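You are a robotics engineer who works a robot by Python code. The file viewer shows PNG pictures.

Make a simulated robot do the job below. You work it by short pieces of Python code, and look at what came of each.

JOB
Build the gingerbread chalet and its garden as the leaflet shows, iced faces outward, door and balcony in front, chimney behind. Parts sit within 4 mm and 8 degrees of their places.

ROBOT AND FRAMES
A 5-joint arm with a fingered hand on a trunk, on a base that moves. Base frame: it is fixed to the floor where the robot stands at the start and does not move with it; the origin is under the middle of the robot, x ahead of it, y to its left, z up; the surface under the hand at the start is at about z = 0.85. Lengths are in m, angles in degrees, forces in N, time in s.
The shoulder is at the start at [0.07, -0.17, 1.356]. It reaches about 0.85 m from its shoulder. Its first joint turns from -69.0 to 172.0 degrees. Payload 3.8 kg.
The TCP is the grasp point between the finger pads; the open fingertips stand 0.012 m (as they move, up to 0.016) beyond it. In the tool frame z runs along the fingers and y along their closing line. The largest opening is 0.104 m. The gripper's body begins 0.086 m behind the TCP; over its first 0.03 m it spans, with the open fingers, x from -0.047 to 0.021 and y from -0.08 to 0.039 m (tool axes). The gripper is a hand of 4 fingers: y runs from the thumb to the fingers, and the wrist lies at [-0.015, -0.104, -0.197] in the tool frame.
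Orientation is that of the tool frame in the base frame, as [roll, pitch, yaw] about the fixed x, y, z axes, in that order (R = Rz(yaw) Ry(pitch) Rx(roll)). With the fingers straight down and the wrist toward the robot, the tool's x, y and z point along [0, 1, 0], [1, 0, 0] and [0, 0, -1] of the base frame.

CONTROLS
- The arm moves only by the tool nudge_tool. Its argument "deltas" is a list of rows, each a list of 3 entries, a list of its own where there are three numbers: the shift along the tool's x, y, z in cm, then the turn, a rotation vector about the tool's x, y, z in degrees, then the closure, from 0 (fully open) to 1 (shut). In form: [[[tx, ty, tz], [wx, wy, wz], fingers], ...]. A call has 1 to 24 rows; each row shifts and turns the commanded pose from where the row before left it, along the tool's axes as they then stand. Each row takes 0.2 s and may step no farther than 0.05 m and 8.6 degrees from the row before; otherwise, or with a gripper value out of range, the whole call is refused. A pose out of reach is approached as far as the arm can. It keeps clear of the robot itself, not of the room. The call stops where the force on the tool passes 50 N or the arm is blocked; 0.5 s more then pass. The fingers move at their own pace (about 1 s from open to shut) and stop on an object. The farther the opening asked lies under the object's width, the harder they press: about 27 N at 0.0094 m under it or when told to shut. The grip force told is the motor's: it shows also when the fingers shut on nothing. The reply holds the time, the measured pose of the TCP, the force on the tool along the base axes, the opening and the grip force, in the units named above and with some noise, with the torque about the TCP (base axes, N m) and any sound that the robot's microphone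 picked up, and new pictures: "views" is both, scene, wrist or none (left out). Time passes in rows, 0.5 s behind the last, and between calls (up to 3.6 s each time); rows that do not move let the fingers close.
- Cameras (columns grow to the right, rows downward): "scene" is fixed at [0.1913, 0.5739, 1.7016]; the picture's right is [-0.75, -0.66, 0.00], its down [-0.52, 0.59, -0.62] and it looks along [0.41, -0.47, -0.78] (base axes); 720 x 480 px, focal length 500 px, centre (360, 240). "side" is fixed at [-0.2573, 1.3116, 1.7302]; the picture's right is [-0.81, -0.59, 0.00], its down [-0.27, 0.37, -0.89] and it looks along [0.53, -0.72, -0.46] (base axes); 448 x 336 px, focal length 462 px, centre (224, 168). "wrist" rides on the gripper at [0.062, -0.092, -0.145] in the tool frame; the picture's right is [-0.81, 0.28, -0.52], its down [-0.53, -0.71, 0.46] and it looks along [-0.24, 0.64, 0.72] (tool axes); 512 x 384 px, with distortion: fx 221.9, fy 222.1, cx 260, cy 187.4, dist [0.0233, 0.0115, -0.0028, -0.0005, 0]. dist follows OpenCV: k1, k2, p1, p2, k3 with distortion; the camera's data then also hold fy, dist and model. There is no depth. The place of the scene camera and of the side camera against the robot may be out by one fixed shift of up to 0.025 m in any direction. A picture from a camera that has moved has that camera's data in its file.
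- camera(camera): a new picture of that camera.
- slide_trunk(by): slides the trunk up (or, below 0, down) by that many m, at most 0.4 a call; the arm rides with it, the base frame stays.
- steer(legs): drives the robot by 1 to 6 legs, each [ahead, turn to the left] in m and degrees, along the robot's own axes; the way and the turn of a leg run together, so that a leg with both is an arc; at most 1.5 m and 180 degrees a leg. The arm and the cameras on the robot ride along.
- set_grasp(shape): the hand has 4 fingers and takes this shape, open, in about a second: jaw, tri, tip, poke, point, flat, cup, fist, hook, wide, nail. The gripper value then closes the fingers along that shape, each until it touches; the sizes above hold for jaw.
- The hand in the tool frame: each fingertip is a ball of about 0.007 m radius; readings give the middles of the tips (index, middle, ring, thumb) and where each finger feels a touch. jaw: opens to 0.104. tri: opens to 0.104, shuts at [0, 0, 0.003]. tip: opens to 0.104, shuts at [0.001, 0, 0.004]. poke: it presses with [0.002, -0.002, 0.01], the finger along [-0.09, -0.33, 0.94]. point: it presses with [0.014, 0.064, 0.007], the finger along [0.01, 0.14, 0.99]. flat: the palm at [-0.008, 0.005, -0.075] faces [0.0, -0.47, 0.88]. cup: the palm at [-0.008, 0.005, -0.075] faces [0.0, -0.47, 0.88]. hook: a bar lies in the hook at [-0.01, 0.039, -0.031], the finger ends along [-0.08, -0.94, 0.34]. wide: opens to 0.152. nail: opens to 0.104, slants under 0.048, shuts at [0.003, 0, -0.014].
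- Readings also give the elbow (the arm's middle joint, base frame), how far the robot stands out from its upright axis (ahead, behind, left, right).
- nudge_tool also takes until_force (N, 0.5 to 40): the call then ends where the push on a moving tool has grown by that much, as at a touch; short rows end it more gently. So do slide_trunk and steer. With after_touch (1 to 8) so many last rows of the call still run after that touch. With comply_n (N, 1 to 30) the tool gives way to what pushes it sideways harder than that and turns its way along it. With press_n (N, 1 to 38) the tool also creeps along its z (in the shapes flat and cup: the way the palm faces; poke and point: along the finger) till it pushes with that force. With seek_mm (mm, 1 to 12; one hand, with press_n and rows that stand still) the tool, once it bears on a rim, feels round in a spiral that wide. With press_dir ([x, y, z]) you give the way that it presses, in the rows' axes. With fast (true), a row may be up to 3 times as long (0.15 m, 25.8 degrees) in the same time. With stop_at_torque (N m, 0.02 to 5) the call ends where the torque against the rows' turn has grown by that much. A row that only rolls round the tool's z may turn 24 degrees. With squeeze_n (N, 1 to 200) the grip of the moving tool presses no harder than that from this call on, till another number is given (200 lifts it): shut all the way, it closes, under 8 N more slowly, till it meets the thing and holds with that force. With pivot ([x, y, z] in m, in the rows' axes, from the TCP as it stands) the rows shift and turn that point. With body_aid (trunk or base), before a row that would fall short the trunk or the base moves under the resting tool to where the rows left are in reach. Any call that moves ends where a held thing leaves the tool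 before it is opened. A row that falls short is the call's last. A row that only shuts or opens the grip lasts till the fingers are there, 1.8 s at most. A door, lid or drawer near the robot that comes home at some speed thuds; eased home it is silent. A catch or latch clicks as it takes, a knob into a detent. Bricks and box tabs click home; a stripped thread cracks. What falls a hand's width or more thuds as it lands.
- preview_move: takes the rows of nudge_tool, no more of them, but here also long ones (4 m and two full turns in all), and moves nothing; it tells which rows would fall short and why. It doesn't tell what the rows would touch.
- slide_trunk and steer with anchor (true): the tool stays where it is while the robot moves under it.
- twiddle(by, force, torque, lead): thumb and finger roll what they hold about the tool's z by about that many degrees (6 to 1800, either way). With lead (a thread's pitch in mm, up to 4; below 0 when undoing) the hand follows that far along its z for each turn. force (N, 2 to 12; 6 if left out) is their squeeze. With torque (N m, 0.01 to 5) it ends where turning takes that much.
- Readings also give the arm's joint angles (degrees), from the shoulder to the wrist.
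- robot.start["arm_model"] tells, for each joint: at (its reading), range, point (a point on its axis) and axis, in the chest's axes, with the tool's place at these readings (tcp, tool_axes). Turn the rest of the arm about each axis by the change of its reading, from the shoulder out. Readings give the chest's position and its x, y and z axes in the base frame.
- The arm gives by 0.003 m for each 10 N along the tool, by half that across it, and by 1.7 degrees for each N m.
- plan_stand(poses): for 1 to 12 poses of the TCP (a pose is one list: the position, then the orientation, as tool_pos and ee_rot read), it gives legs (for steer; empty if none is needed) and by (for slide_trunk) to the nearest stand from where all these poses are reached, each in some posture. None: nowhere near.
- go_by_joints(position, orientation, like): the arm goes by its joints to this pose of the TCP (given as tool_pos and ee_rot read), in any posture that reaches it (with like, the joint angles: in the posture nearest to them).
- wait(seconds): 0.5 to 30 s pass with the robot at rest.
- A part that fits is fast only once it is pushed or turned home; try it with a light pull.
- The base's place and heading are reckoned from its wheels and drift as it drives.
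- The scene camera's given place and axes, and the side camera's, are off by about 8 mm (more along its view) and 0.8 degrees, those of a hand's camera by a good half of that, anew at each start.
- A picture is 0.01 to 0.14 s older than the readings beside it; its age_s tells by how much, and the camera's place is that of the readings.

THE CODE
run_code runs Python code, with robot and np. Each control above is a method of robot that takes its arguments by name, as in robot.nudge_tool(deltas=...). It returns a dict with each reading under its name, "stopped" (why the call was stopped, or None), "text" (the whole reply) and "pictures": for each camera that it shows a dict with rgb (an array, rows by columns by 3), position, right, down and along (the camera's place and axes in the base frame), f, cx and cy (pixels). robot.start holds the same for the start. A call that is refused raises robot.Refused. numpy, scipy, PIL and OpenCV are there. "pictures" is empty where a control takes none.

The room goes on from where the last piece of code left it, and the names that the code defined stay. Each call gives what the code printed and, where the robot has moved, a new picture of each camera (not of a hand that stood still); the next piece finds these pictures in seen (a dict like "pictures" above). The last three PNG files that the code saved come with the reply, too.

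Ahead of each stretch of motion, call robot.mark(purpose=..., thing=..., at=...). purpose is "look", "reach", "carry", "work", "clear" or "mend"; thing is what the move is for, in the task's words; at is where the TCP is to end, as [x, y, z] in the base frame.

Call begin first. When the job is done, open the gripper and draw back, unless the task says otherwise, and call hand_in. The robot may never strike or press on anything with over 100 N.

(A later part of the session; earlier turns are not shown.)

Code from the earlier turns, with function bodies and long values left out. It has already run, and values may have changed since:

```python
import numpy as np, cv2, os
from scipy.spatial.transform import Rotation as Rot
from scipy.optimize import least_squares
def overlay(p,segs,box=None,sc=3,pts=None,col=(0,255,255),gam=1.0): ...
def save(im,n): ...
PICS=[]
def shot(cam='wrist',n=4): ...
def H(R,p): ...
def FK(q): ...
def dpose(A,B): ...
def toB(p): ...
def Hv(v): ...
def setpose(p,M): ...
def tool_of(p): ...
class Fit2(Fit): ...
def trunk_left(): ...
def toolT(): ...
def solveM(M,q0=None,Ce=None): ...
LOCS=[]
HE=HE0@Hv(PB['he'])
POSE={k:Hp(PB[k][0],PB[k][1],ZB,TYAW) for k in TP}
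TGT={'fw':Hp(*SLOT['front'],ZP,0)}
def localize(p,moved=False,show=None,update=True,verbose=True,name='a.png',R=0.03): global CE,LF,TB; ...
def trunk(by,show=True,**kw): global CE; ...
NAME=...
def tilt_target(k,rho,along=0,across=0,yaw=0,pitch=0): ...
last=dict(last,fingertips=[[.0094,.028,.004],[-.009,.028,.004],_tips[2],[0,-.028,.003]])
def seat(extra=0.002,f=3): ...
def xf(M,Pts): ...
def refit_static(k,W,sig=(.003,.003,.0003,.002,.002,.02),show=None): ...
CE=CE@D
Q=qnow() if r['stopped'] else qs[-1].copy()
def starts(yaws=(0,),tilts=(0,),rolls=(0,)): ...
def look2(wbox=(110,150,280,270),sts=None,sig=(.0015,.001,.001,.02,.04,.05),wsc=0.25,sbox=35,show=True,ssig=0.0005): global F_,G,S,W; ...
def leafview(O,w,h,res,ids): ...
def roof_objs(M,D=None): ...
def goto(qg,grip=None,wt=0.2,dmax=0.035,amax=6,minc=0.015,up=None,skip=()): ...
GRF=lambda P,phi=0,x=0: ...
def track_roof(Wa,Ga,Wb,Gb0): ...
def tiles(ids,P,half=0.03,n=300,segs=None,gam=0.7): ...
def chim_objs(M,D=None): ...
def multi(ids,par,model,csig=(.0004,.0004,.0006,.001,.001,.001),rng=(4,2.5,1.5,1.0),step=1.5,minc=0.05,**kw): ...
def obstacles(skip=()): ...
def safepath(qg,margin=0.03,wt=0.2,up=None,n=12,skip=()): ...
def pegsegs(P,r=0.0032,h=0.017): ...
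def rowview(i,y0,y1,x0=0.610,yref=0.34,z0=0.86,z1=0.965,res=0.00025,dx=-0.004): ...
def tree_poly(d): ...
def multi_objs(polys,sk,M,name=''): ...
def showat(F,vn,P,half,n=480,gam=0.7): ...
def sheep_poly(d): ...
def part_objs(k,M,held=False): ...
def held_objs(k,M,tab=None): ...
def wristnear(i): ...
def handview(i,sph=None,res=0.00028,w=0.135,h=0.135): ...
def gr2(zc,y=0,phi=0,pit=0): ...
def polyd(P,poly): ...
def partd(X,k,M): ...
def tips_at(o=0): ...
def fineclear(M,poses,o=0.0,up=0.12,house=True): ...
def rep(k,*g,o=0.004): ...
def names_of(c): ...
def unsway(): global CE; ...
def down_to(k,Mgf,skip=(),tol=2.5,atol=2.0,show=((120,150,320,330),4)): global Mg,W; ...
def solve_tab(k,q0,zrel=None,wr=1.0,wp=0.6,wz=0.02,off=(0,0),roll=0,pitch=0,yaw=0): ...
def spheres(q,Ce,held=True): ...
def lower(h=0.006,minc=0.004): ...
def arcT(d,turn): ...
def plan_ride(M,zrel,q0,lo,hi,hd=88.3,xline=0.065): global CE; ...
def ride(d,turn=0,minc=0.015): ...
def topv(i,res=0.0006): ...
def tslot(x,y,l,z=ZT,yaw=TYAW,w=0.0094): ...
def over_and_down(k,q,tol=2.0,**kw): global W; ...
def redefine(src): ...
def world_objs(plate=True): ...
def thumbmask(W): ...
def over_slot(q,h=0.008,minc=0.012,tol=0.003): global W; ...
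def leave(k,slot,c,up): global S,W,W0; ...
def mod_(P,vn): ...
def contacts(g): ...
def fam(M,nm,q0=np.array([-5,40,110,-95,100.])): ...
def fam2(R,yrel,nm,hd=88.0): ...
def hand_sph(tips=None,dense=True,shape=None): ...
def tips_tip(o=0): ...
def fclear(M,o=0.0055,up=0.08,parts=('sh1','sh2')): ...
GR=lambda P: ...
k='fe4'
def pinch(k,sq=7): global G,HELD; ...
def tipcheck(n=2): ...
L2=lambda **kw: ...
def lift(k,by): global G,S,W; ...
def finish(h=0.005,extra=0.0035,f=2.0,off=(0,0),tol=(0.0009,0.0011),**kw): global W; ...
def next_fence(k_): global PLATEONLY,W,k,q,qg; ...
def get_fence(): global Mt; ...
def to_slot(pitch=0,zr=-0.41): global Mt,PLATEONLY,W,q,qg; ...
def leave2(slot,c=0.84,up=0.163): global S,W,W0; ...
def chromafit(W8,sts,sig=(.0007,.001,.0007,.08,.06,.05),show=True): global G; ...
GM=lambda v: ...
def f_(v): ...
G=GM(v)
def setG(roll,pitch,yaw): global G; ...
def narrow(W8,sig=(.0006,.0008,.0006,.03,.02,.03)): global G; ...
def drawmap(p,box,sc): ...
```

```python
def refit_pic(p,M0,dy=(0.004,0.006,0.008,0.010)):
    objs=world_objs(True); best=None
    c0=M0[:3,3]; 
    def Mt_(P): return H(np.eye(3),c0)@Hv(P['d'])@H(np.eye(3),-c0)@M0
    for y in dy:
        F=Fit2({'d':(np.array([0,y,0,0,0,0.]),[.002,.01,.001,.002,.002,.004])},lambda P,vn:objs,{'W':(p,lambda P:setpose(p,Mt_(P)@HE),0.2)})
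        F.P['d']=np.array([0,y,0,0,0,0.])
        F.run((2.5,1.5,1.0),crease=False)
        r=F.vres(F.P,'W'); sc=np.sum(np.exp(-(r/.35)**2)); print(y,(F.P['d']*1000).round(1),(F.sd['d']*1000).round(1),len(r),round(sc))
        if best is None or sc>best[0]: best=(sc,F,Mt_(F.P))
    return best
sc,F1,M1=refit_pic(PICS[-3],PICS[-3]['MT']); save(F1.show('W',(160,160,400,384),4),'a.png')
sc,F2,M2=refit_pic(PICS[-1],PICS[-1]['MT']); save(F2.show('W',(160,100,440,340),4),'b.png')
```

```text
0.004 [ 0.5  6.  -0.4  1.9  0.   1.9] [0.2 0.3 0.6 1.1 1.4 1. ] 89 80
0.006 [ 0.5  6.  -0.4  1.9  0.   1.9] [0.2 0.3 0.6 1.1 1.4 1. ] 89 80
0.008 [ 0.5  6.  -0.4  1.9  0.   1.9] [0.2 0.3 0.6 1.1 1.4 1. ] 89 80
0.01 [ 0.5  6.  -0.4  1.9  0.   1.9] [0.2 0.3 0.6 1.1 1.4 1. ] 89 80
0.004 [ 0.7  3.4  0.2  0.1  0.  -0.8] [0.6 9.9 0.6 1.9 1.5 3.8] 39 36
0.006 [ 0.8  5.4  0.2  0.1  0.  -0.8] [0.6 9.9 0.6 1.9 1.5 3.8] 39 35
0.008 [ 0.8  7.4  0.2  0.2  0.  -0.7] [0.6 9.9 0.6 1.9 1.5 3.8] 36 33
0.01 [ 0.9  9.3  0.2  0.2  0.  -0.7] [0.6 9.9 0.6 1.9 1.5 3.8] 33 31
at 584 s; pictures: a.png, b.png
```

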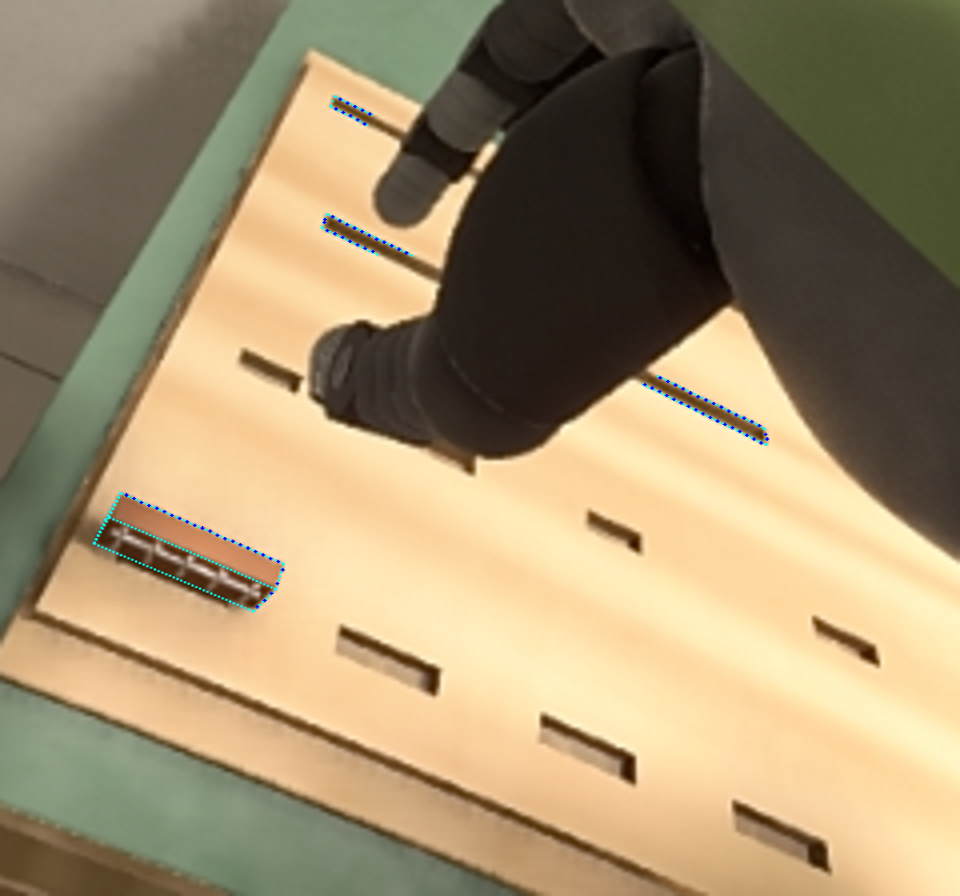

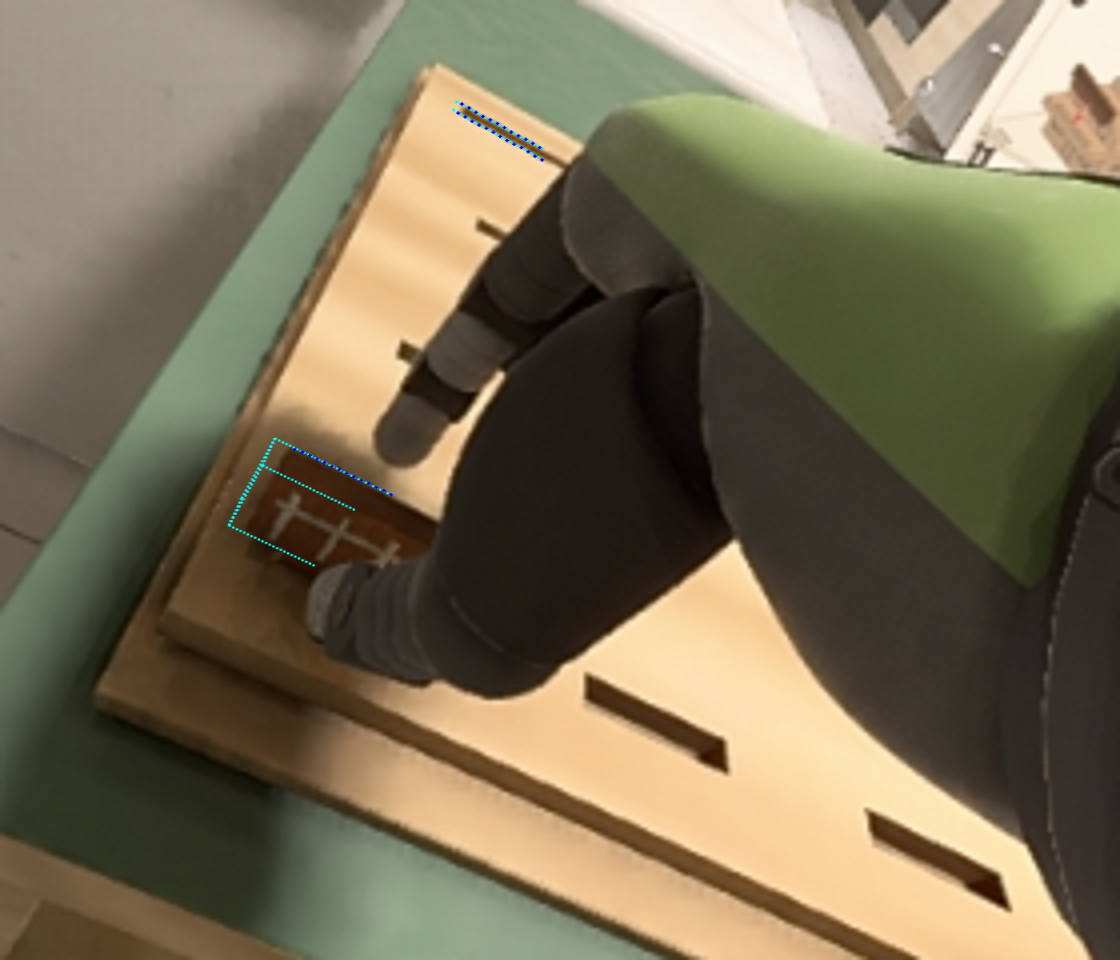

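```python
CE=H(np.eye(3),[0.0006,0.0064,0])@CE
W=shot(); W['tool']=tool_of(W); W['MT']=toolT()
P=refit_static(k,W,sig=(.002,.002,.0007,.003,.01,.01),show=((180,170,320,290),6)); print('at grasp',dpose(toolT(),GR(P)))
q,dz=solveM(GR(POSE[k]),Q); print(q.round(2),Q.round(2),dz, dpose(CE@FK(q),GR(POSE[k])))
```

```text
fe1 moved [-0.3 -0.  -0.  -0.4 -0.1  4.4] sd [ 0.6  2.   0.7  3.  10.   8. ] n 14 res 0.08
at grasp [-0.67 -5.79  0.12  0.16 -0.06  0.24]
[-14.75  49.81 113.5  -97.8  109.18] [-13.2  49.4 113.  -98.4 107.8] 0.003708033231882013 [ 0.   -0.    3.71  0.   -0.   -0.  ]
at 584 s; pictures: c.png
```

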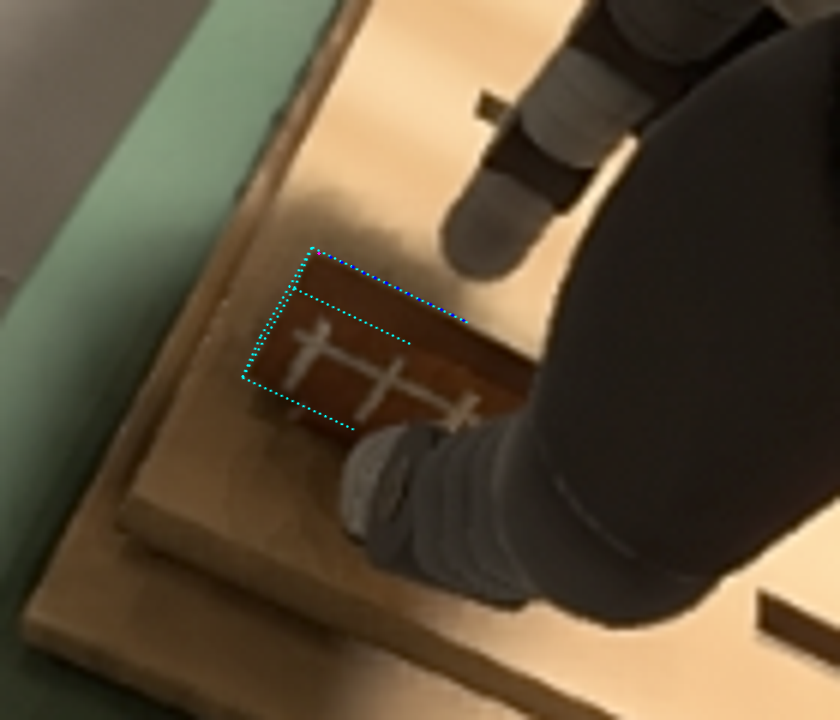

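```python
Mg=GR(POSE[k]); Mg=H(np.eye(3),[-0.0002,-0.0005,0])@Mg
def f_(q):
    e=dpose(CE@FK(q),Mg); return np.r_[e[:3]*3,e[3]*1.0,e[4]*1.0,e[5]*2]
q=least_squares(f_,Q,diff_step=1e-3).x; print(q.round(2),dpose(CE@FK(q),Mg))
```

```text
[-14.81  50.16 114.11 -98.46 109.28] [ 0.   -0.    0.    0.02  0.34  0.02]
at 584 s; pictures: none, as the robot has not moved
```

```python
goto(q,minc=0.003,skip=(k,))
W=shot(); W['tool']=tool_of(W); W['MT']=toolT()
P=refit_static(k,W,sig=(.002,.002,.0007,.003,.01,.01),show=((180,170,320,290),6)); print('at grasp',dpose(toolT(),GR(P)))
```

```text
clear: [('table', 0.007, 1), ('slab1', 0.203, 3), ('deck', 0.214, 3), ('rail', 0.218, 3)]
arm 3 rows; joints-cmd [-0.3  0.1  0.1  0.3  0.4] F [-0.8, -0.5, -0.2] gap 0.0275 
fe1 moved [-0.6 -0.  -0.2 -0.3  1.9  3.4] sd [0.6 2.  0.7 2.9 9.4 6.8] n 21 res 0.19
at grasp [-0.34  0.52 -0.15  0.    0.44  0.21]
at 585 s; pictures: scene, wrist, side, c.png
```

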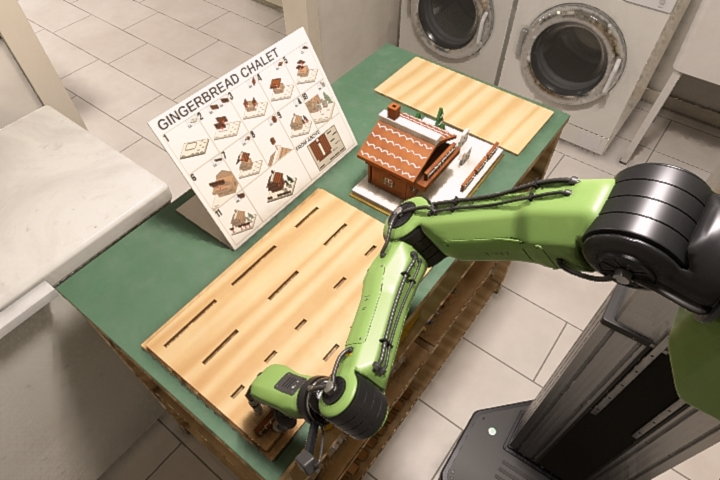

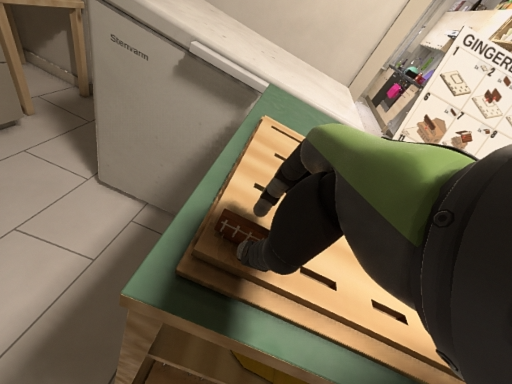

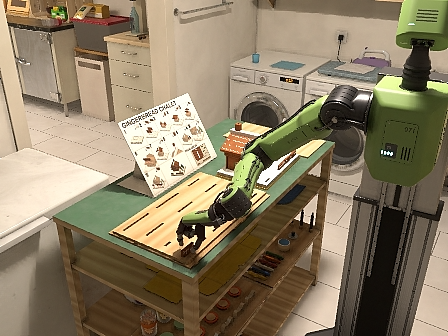

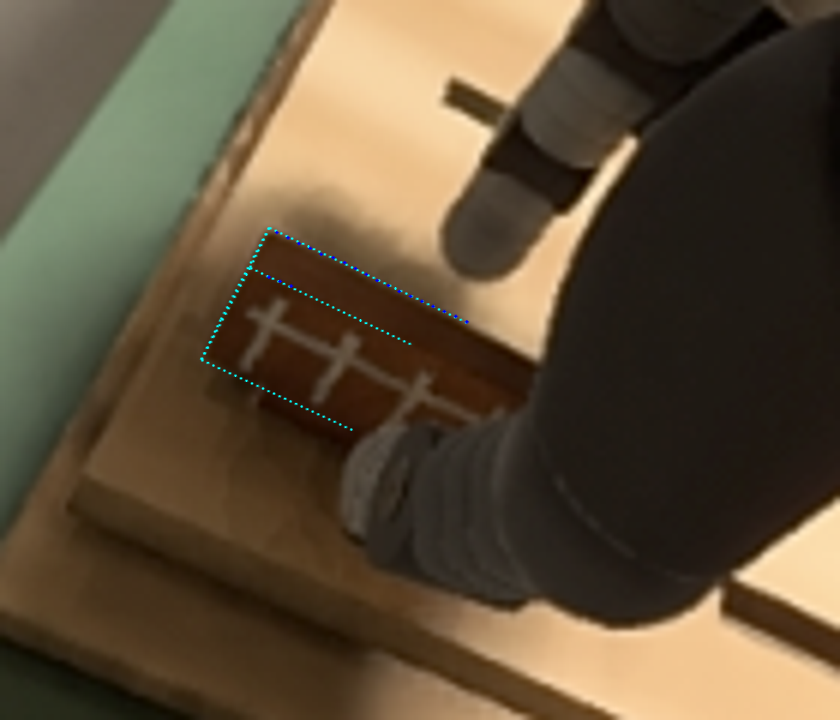

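```python
POSE[k]=P
if pinch(k):
    t=xf(np.linalg.inv(G),np.array([last['touch'][i] for i in(0,3)])); print((t*1000).round(1))
    if t[:,2].max()<0.0202:
        robot.mark(purpose='carry',thing=NAME[k],at=toB((TGT[k]@np.linalg.inv(G))[:3,3])); trunk(min(0.16,trunk_left()[1]-0.003)); print('touch',last.get('touch'))
```

```text
grip 1.0 gap 0.0043 Fg 6.9 F [-0.19, 0.2, 0.34] M [-0.03, 0.04, -0.02] touch [[0.002, 0.0032, 0.0032], None, None, [0.0006, -0.0049, 0.0029]]  
[[0.0022, 0.0079, 0.0043], [-0.0095, -0.0024, -0.0559], [-0.0247, -0.0061, -0.0643], [0.0005, -0.0107, 0.0029]]
[[ 4.3  0.3 17.9]
 [-3.6 -1.1 16.4]]
trunk 0.1600 F [0.3, 0.4, -0.4] M [-0.01, -0.01, 0.0] gap 0.0043 up left 0.033  
touch [[0.002, 0.0033, 0.0035], None, None, [0.001, -0.0053, 0.0034]]
at 590 s; pictures: scene, wrist, side
```

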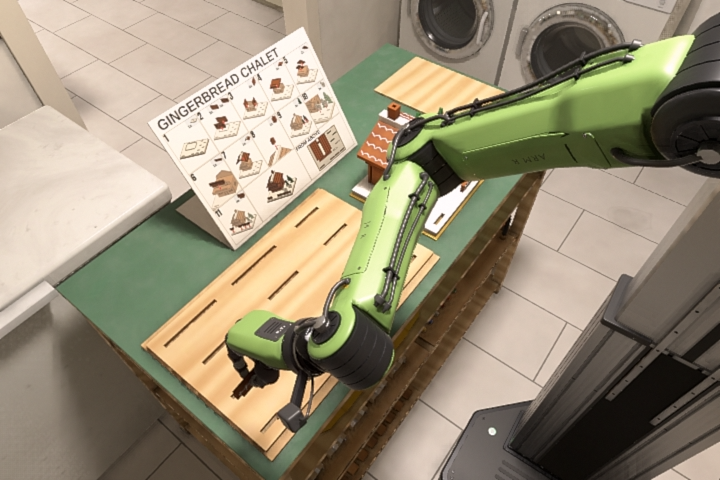

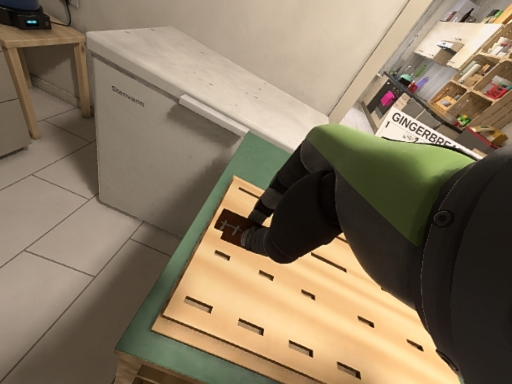

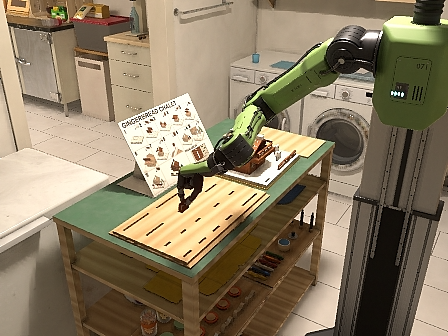

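```python
_loc=localize
def _noloc(p,*a,**kw): p['tool']=tool_of(p); p['MT']=toolT()
localize=_noloc
try: L2(sts=starts((-5,0,5),(-8,-3,2),(-4,4)),sig=(.0015,.001,.0008,.08,.1,.08))
finally: localize=_loc
print('part rot',np.degrees(Rot.from_matrix((toolT()@G)[:3,:3]).as_rotvec()).round(1)); tipcheck()
Mt=tilt_target(k,0,pitch=-3.0); d,turn,qg=plan_ride(Mt,-0.405,Q,0.31,0.46,hd=89.6,xline=0.045); print(d,turn,qg)
print(TGT[k][:3,3])
```

```text
held d [  -0.4    1.     0.2    4.5 -131.6    2.8] sd [0.5 0.  0.6 2.9 4.8 5.3] score [72. 38.]
tab bottom vs slot mm (across,along,up) [  7.5  538.62 149.73] rot deg [ 0.14 -7.44 -1.4 ]
part rot [ 0.1 -7.4 -1.4]
touch in part [[4.4, -0.7, 17.1], [-3.7, -2.1, 16.8]] tips [[9.2, -0.3, 16.3], [-9.5, -2.1, 16.5]]
touch in part [[4.5, -0.6, 16.9], [-4.1, -1.6, 16.3]] tips [[9.2, -0.3, 16.3], [-8.4, -2.1, 16.3]]
drive 0.000 q [ -5.  44. 109. -97. 100.] zrel -0.405 xrel 0.406 yrel -0.486
leg -0.575 -1.0 ends [ 0.042 -0.517  1.454 89.982]
-0.5746588365978332 -0.9960281365794543 [ -5.1542  44.0502 108.7478 -97.4376  99.7807]
[ 0.5276 -0.1083  0.8696]
at 590 s; pictures: b.png
```

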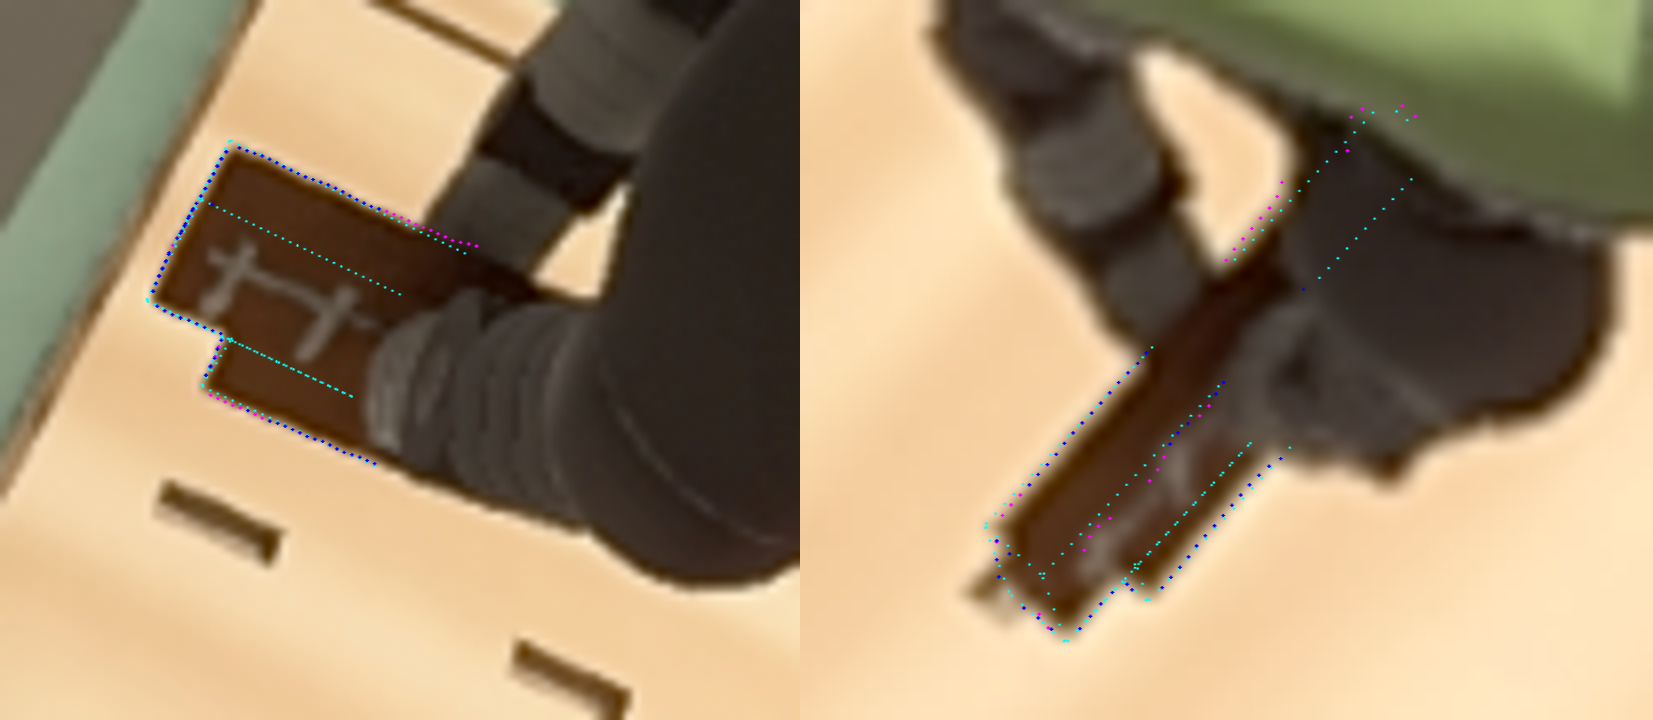

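```python
for p_ in (-2,-3,-4,-5):
    M=tilt_target(k,0,pitch=p_); print(p_,M[:3,3].round(4),fclear(M,0.003),fclear(M,0.0075))
```

```text
-2 [ 0.5275 -0.1115  0.8894] ('deck', np.float64(8.0)) ('deck', np.float64(5.8))
-3 [ 0.527  -0.1115  0.8894] ('deck', np.float64(9.5)) ('deck', np.float64(7.2))
-4 [ 0.5264 -0.1115  0.8894] ('deck', np.float64(10.7)) ('deck', np.float64(8.5))
-5 [ 0.5259 -0.1115  0.8894] ('deck', np.float64(11.8)) ('deck', np.float64(9.7))
at 590 s; pictures: none, as the robot has not moved
```

```python
to_slot(pitch=-3.0,zr=-0.405)
```

```text
drive 0.000 q [ -5.  44. 109. -97. 100.] zrel -0.405 xrel 0.406 yrel -0.486
leg -0.575 -1.0 ends [ 0.042 -0.517  1.454 89.982]
clear: [('bar', 0.039, 37), ('slab1', 0.042, 37), ('slab-1', 0.042, 37), ('rail', 0.058, 37)]
drove [-0.582  0.004] -1.3  
coarse [639.8998  -0.003    0.0165   0.015 ] of 1312
loc d [-3.5 18.3 -0.7 -0.   2.3  8.8] sd [0.1 0.1 0.1 0.3 0.4 0.2] n 1175 res 0.17 inl 0.90 | vs plan [-1.59 12.14  0.49  0.25  0.02  0.59] tcp [ 0.5442 -0.154   1.0519]
sway [ 0.  -0.7  0.2]
base [ 0.045 -0.517  1.453 90.188]
loc d [-0.4  0.3 -1.3 -1.6 -1.3 -0. ] sd [0.1 0.2 0.2 0.5 0.9 0.3] n 577 res 0.14 inl 0.96 | vs plan [-0.41 -0.35 -0.36 -0.05 -0.2  -0.  ] tcp [ 0.5438 -0.1537  1.0513]
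held d [  0.7   0.6   0.8  -3.2  43.  -32.4] sd [0.4 0.  0.5 3.2 3.9 5. ] score [99. 22.]
tab bottom vs slot mm (across,along,up) [ 18.76 -41.5  150.89] rot deg [ 0.23 -5.14 -3.99]
touch in part [[3.3, -0.9, 16.1], [-4.6, -1.5, 15.9]] tips [[8.6, -0.7, 15.9], [-10.2, -1.8, 14.7]]
sway [ 0.  -0.7  0.2]
tab [  0.   -0.  165.4] rot [ 0.01 -2.7   0.  ] q [ -6.3  46.1 112.6 -99.4  99.6] zrel -0.386
clear: [('bar', 0.04, 0), ('slab1', 0.043, 0), ('slab-1', 0.044, 0), ('rail', 0.058, 0)]
0.039841045083046096
finger clearance at release ('deck', np.float64(9.2))
at 593 s; pictures: scene, wrist, side, b.png
```

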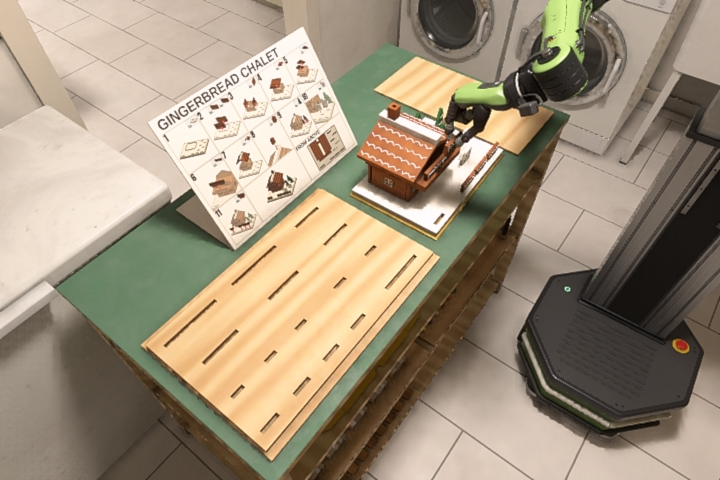

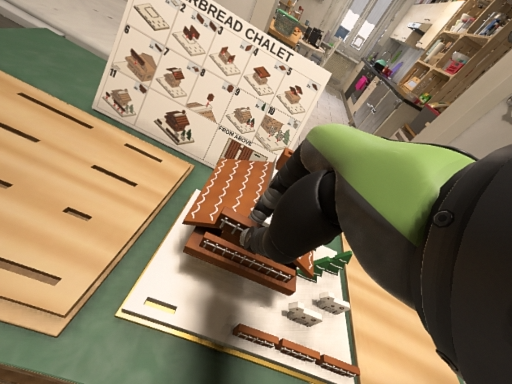

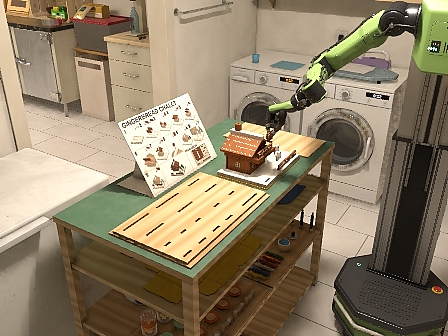

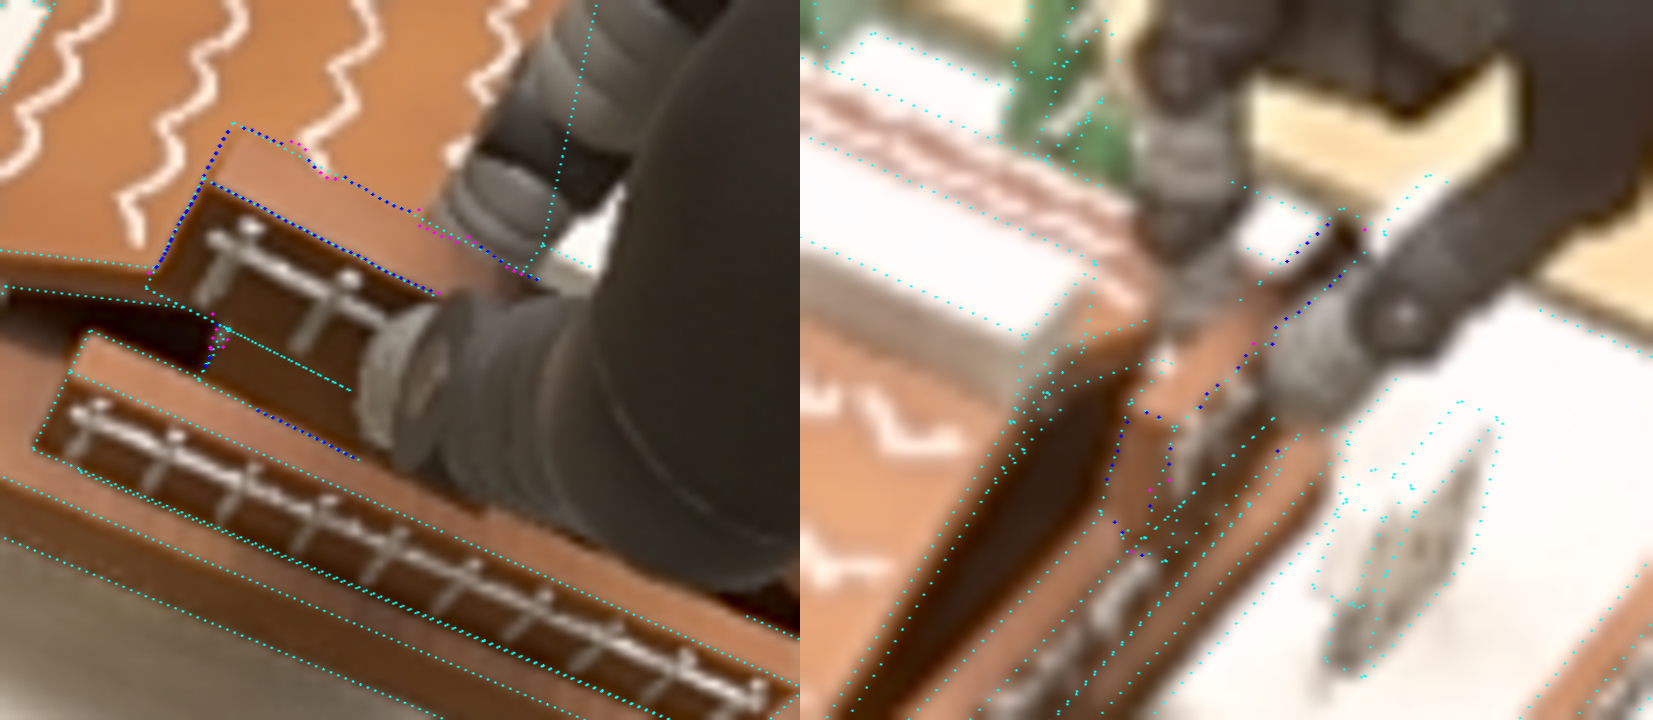

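```python
q=solve_tab(k,qg,-0.405,wz=0.02,off=(0.0006,0),pitch=-3)
print(over_slot(q,h=0.006))
```

```text
tab [  0.6  -0.  164.8] rot [ 0.01 -2.71  0.  ] q [ -6.3  46.2 112.5 -99.2  99.7] zrel -0.386
clear: [('bar', 0.04, 0), ('slab1', 0.043, 0), ('slab-1', 0.044, 0), ('rail', 0.058, 0)]
arm 6 rows; joints-cmd [-0.3  0.1  0.1  0.   0.2] F [0.0, -0.5, -0.5] gap 0.0054 
loc d [-0.3  0.1 -0.7 -1.1  0.1 -0.8] sd [0.1 0.1 0.2 0.4 0.9 0.3] n 636 res 0.11 inl 0.96 | vs plan [-0.41 -0.37  0.26  0.11  0.02  0.02] tcp [ 0.5268 -0.1125  1.0655]
tab bottom vs slot mm (across,along,up) [  0.17  -0.31 165.03] rot deg [ 0.12 -2.69  0.02]
clear: [('table', 0.005, 24), ('deck', 0.01, 24), ('rail', 0.016, 23), ('slab1', 0.031, 23)]
trunk -0.1590 F [-0.6, 1.0, -0.9] M [0.0, 0.01, -0.02] gap 0.0054 up left 0.192  
loc d [ 0.  -0.2 -0.3 -2.1  0.2  0.9] sd [0.2 0.1 0.3 0.5 0.9 0.4] n 638 res 0.12 inl 0.91 | vs plan [-0.22 -0.31  0.39 -0.06 -0.05  0.02] tcp [ 0.5265 -0.1128  0.9069]
held d [-0.3 -0.3 -0.2 10.   0.2  0.8] sd [0.4 0.  0.5 3.5 4.2 4.3] score [98. 26.]
tab bottom vs slot mm (across,along,up) [-0.32 -0.64  6.22] rot deg [ 0.64 -2.72  0.1 ]
True
at 598 s; pictures: scene, wrist, side, b.png
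```

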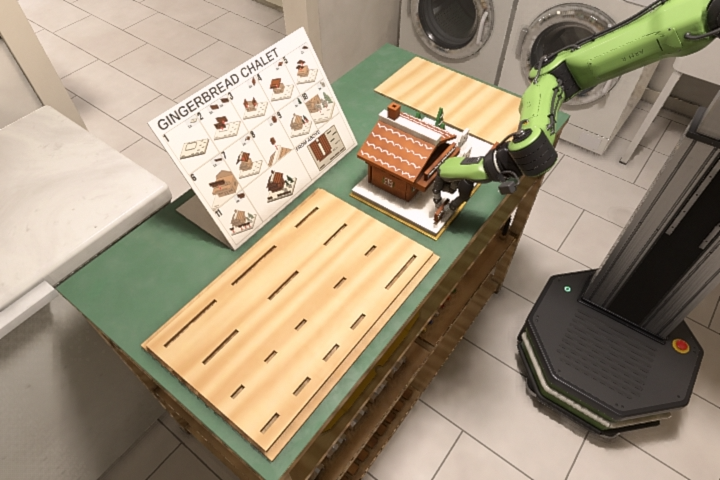

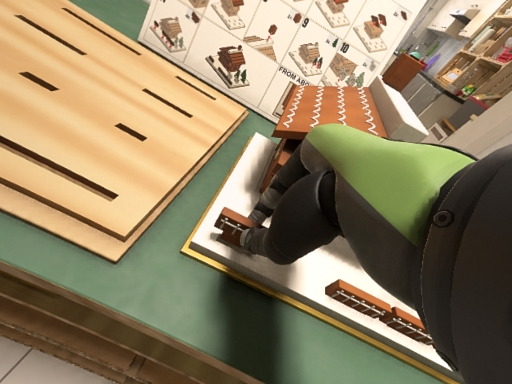

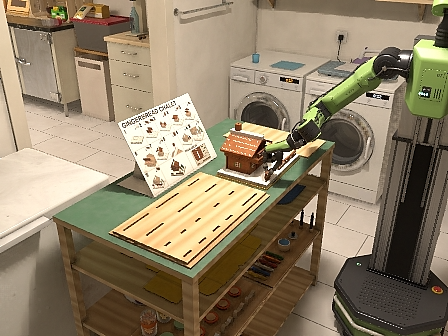

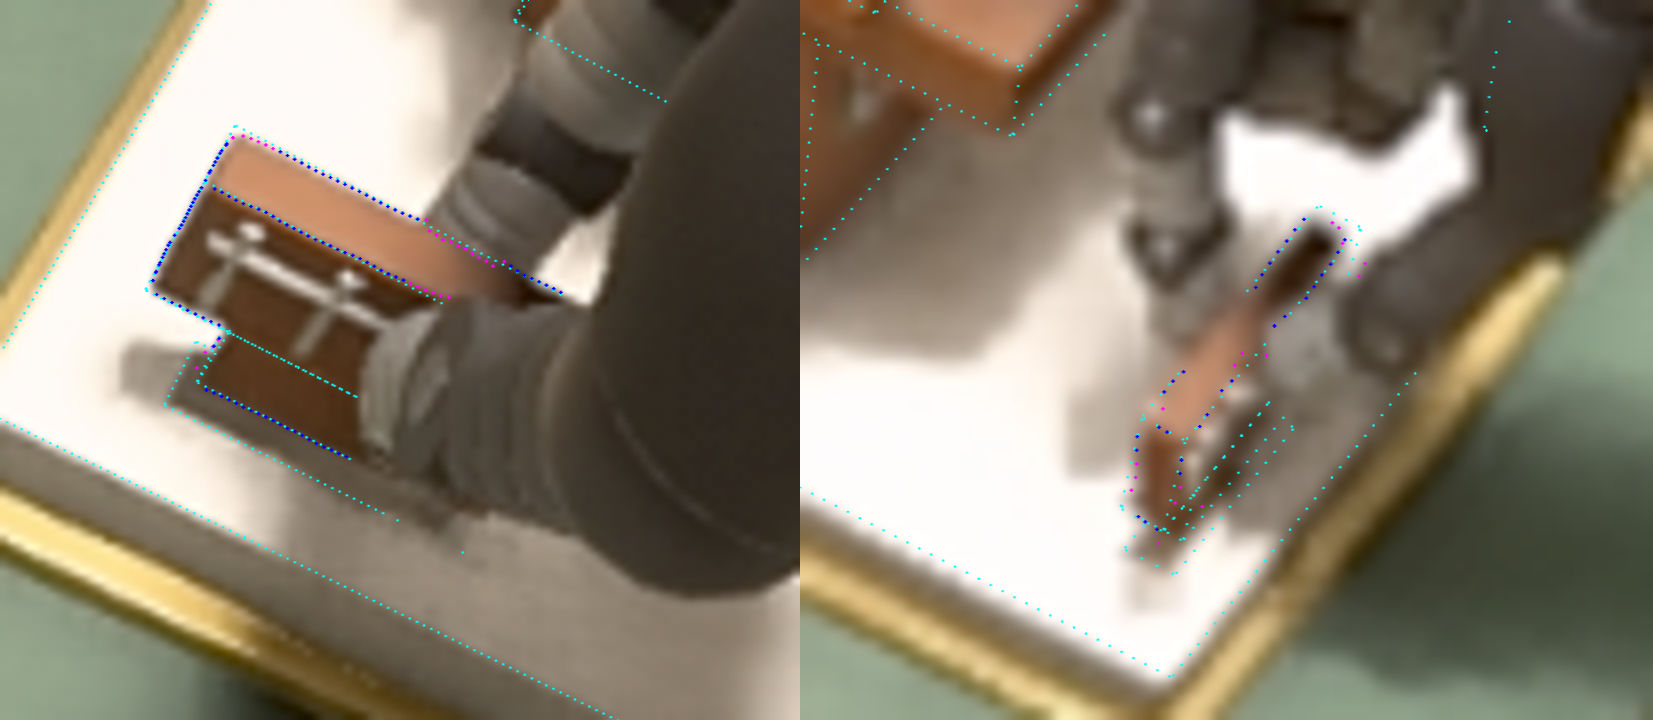

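```python
for _ in range(2): L2(sig=(.0008,.0006,.0008,.03,.04,.03))
tipcheck(3)
```

```text
loc d [ 0.  -0.  -0.3 -2.   0.2  0. ] sd [0.2 0.1 0.3 0.5 0.9 0.4] n 635 res 0.12 inl 0.91 | vs plan [ 0.02 -0.01 -0.03  0.   -0.    0.  ] tcp [ 0.5266 -0.1128  0.9068]
held d [-0.  -0.  -0.   1.2 -1.3 -1. ] sd [0.4 0.  0.5 3.4 4.1 4.4] score [98. 27.]
tab bottom vs slot mm (across,along,up) [-0.28 -0.61  6.16] rot deg [ 0.71 -2.8   0.05]
loc d [-0.   0.  -0.3 -2.   0.3 -0. ] sd [0.2 0.1 0.3 0.6 0.9 0.5] n 638 res 0.11 inl 0.91 | vs plan [-0.02  0.01  0.01  0.    0.01 -0.  ] tcp [ 0.5265 -0.1128  0.9068]
held d [ 0.   0.   0.  -0.8  0.8  0.7] sd [0.4 0.  0.5 3.5 4.  4.3] score [99. 26.]
tab bottom vs slot mm (across,along,up) [-0.32 -0.61  6.2 ] rot deg [ 0.67 -2.74  0.09]
touch in part [[3.7, -0.7, 16.3], [-4.2, -1.3, 16.1]] tips [[8.9, -0.4, 16.1], [-9.9, -1.5, 14.9]]
touch in part [[4.2, -0.6, 16.6], [-4.0, -1.2, 15.4]] tips [[8.4, -0.3, 16.1], [-11.2, -3.0, 16.6]]
touch in part [[3.9, -0.3, 15.6], [-4.1, -2.3, 16.0]] tips [[8.4, -0.3, 16.1], [-11.2, -3.0, 16.6]]
at 598 s; pictures: b.png
```

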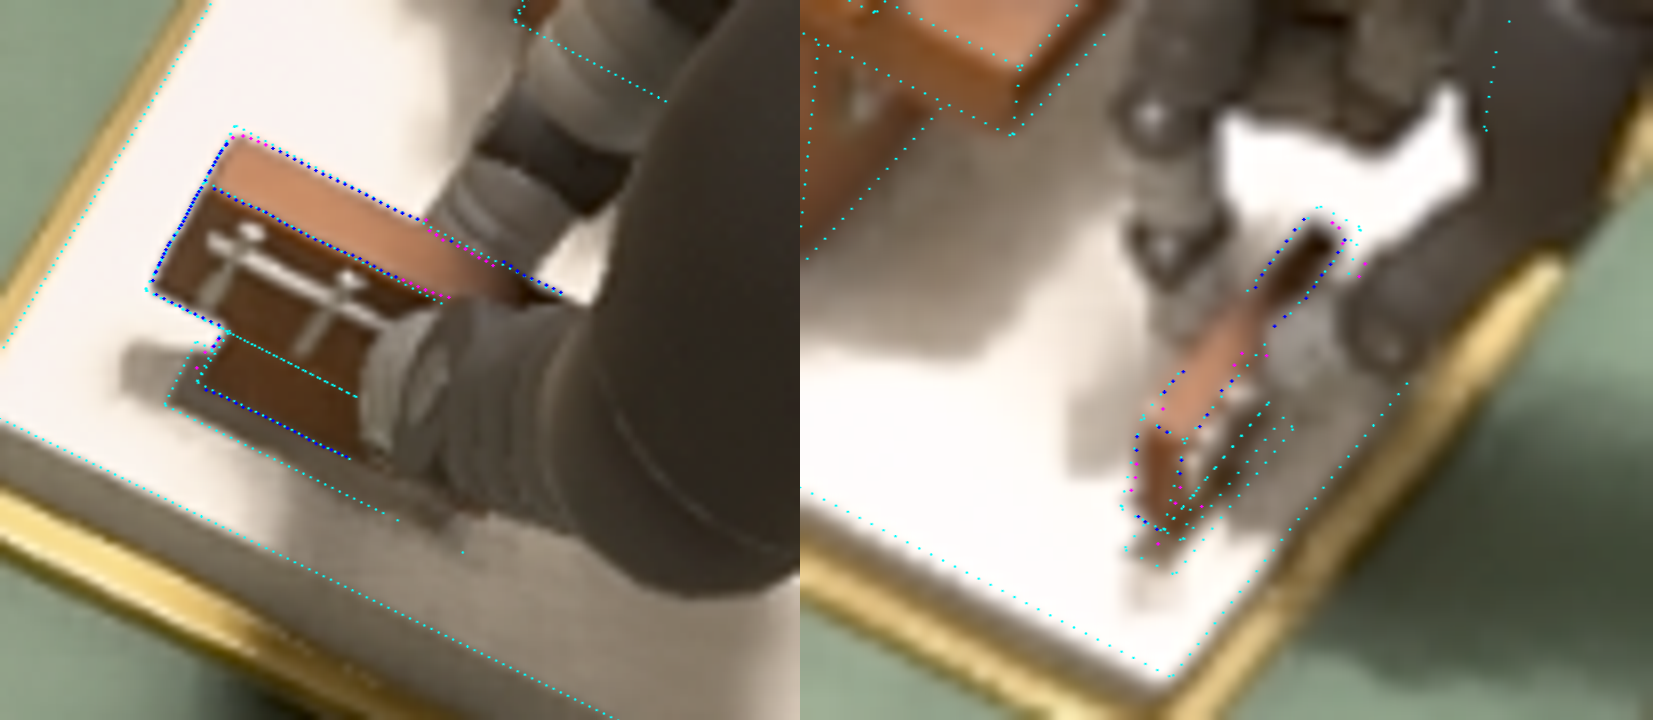

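```python
W=seat(0.0035,2.0)
save(overlay(setpose(W,W['MT']@HE),[],(195,190,295,280),8,gam=0.7),'a.png')
```

```text
trunk -0.0216 F [0.9, 0.5, 1.3] M [-0.05, 0.02, 0.02] gap 0.0054 up left 0.212 STOP after -0.0183: the force on the tool changed by as much as was asked; the c 
loc d [ 0.3  0.3 -0.8  0.8 -0.7  2.3] sd [0.2 0.1 0.3 0.6 0.8 0.5] n 581 res 0.15 inl 0.88 | vs plan [ 1.05 -0.2  -1.52  0.13 -0.03  0.12] tcp [ 0.5276 -0.113   0.887 ]
tab bottom vs slot mm (across,along,up) [  0.74  -0.74 -13.61] rot deg [ 0.81 -2.78  0.21]
at 600 s; pictures: scene, wrist, side, a.png
```

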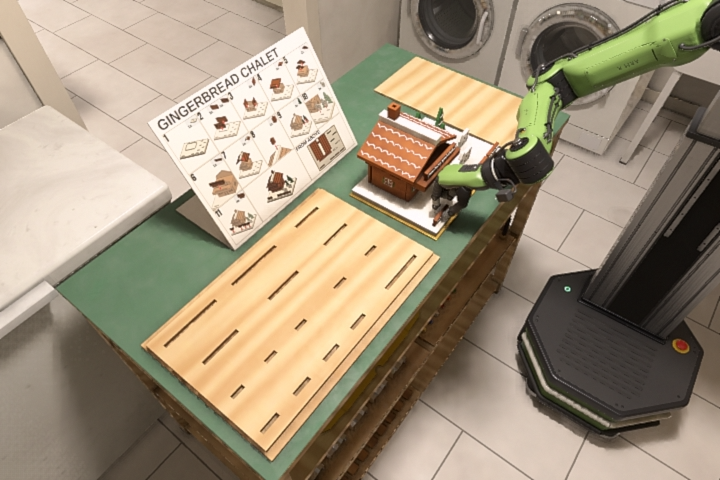

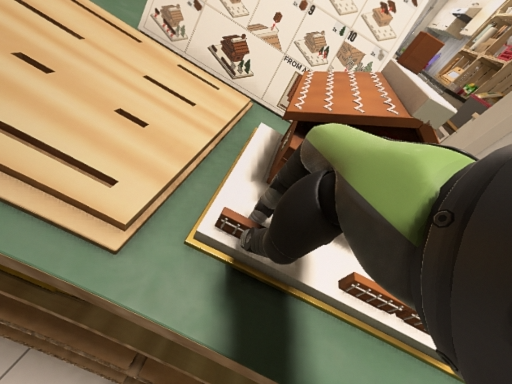

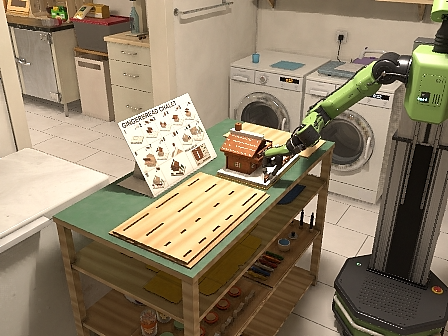

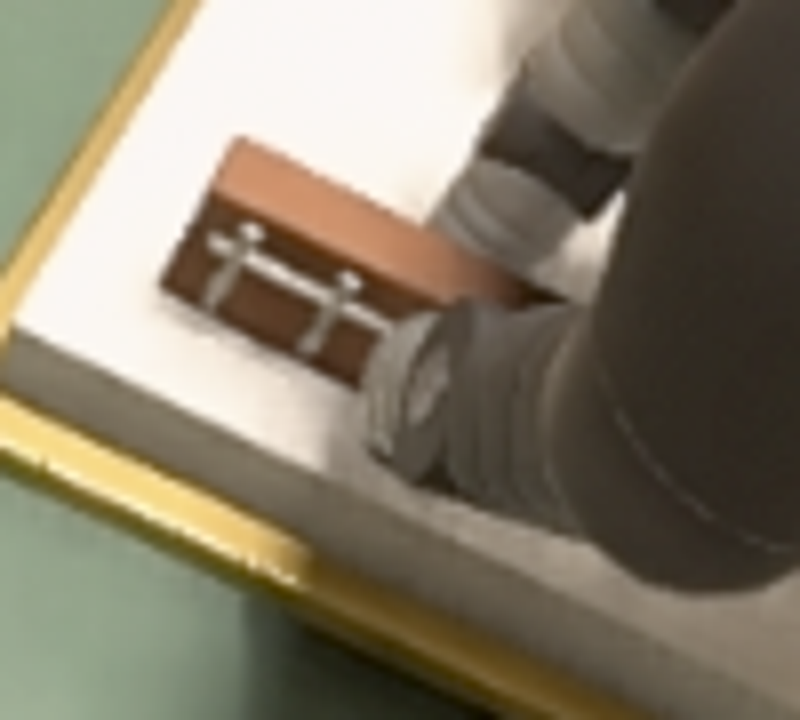

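```python
print(fclear(toolT(),0.0075))
leave2('f1',0.84,up=0.19)
```

```text
('deck', np.float64(8.2))
grip 0.84 gap 0.017 Fg 0.0 F [-0.03, 0.05, 0.63] M [0.0, 0.01, 0.01] touch None  
loc d [-0.3  0.4 -0.4 -0.1  0.6 -1.4] sd [0.2 0.1 0.3 0.6 1.  0.5] n 546 res 0.12 inl 0.95 | vs plan [-0.35  0.32  0.06 -0.07  0.08 -0.05] tcp [ 0.5272 -0.1127  0.8871]
clear: [('table', 0.007, 0), ('deck', 0.009, 4), ('rail', 0.016, 5), ('slab1', 0.029, 6)]
trunk 0.1900 F [0.0, 0.0, -0.2] M [-0.02, 0.03, 0.02] gap 0.017 up left 0.022  
loc d [-0.9 -0.9 -0.1 -0.6 -2.1 -0.5] sd [0.2 0.2 0.2 0.5 0.9 0.4] n 594 res 0.11 inl 0.97 | vs plan [-0.13 -0.35 -0.21 -0.05 -0.22 -0.14] tcp [ 0.5271 -0.113   1.0769]
fe1 vs target [-0.62 -0.94  0.07  0.07  0.92  0.39] sd [ 0.3  0.1  0.2  6.2 13.8  5. ]
at 604 s; pictures: scene, wrist, side
```

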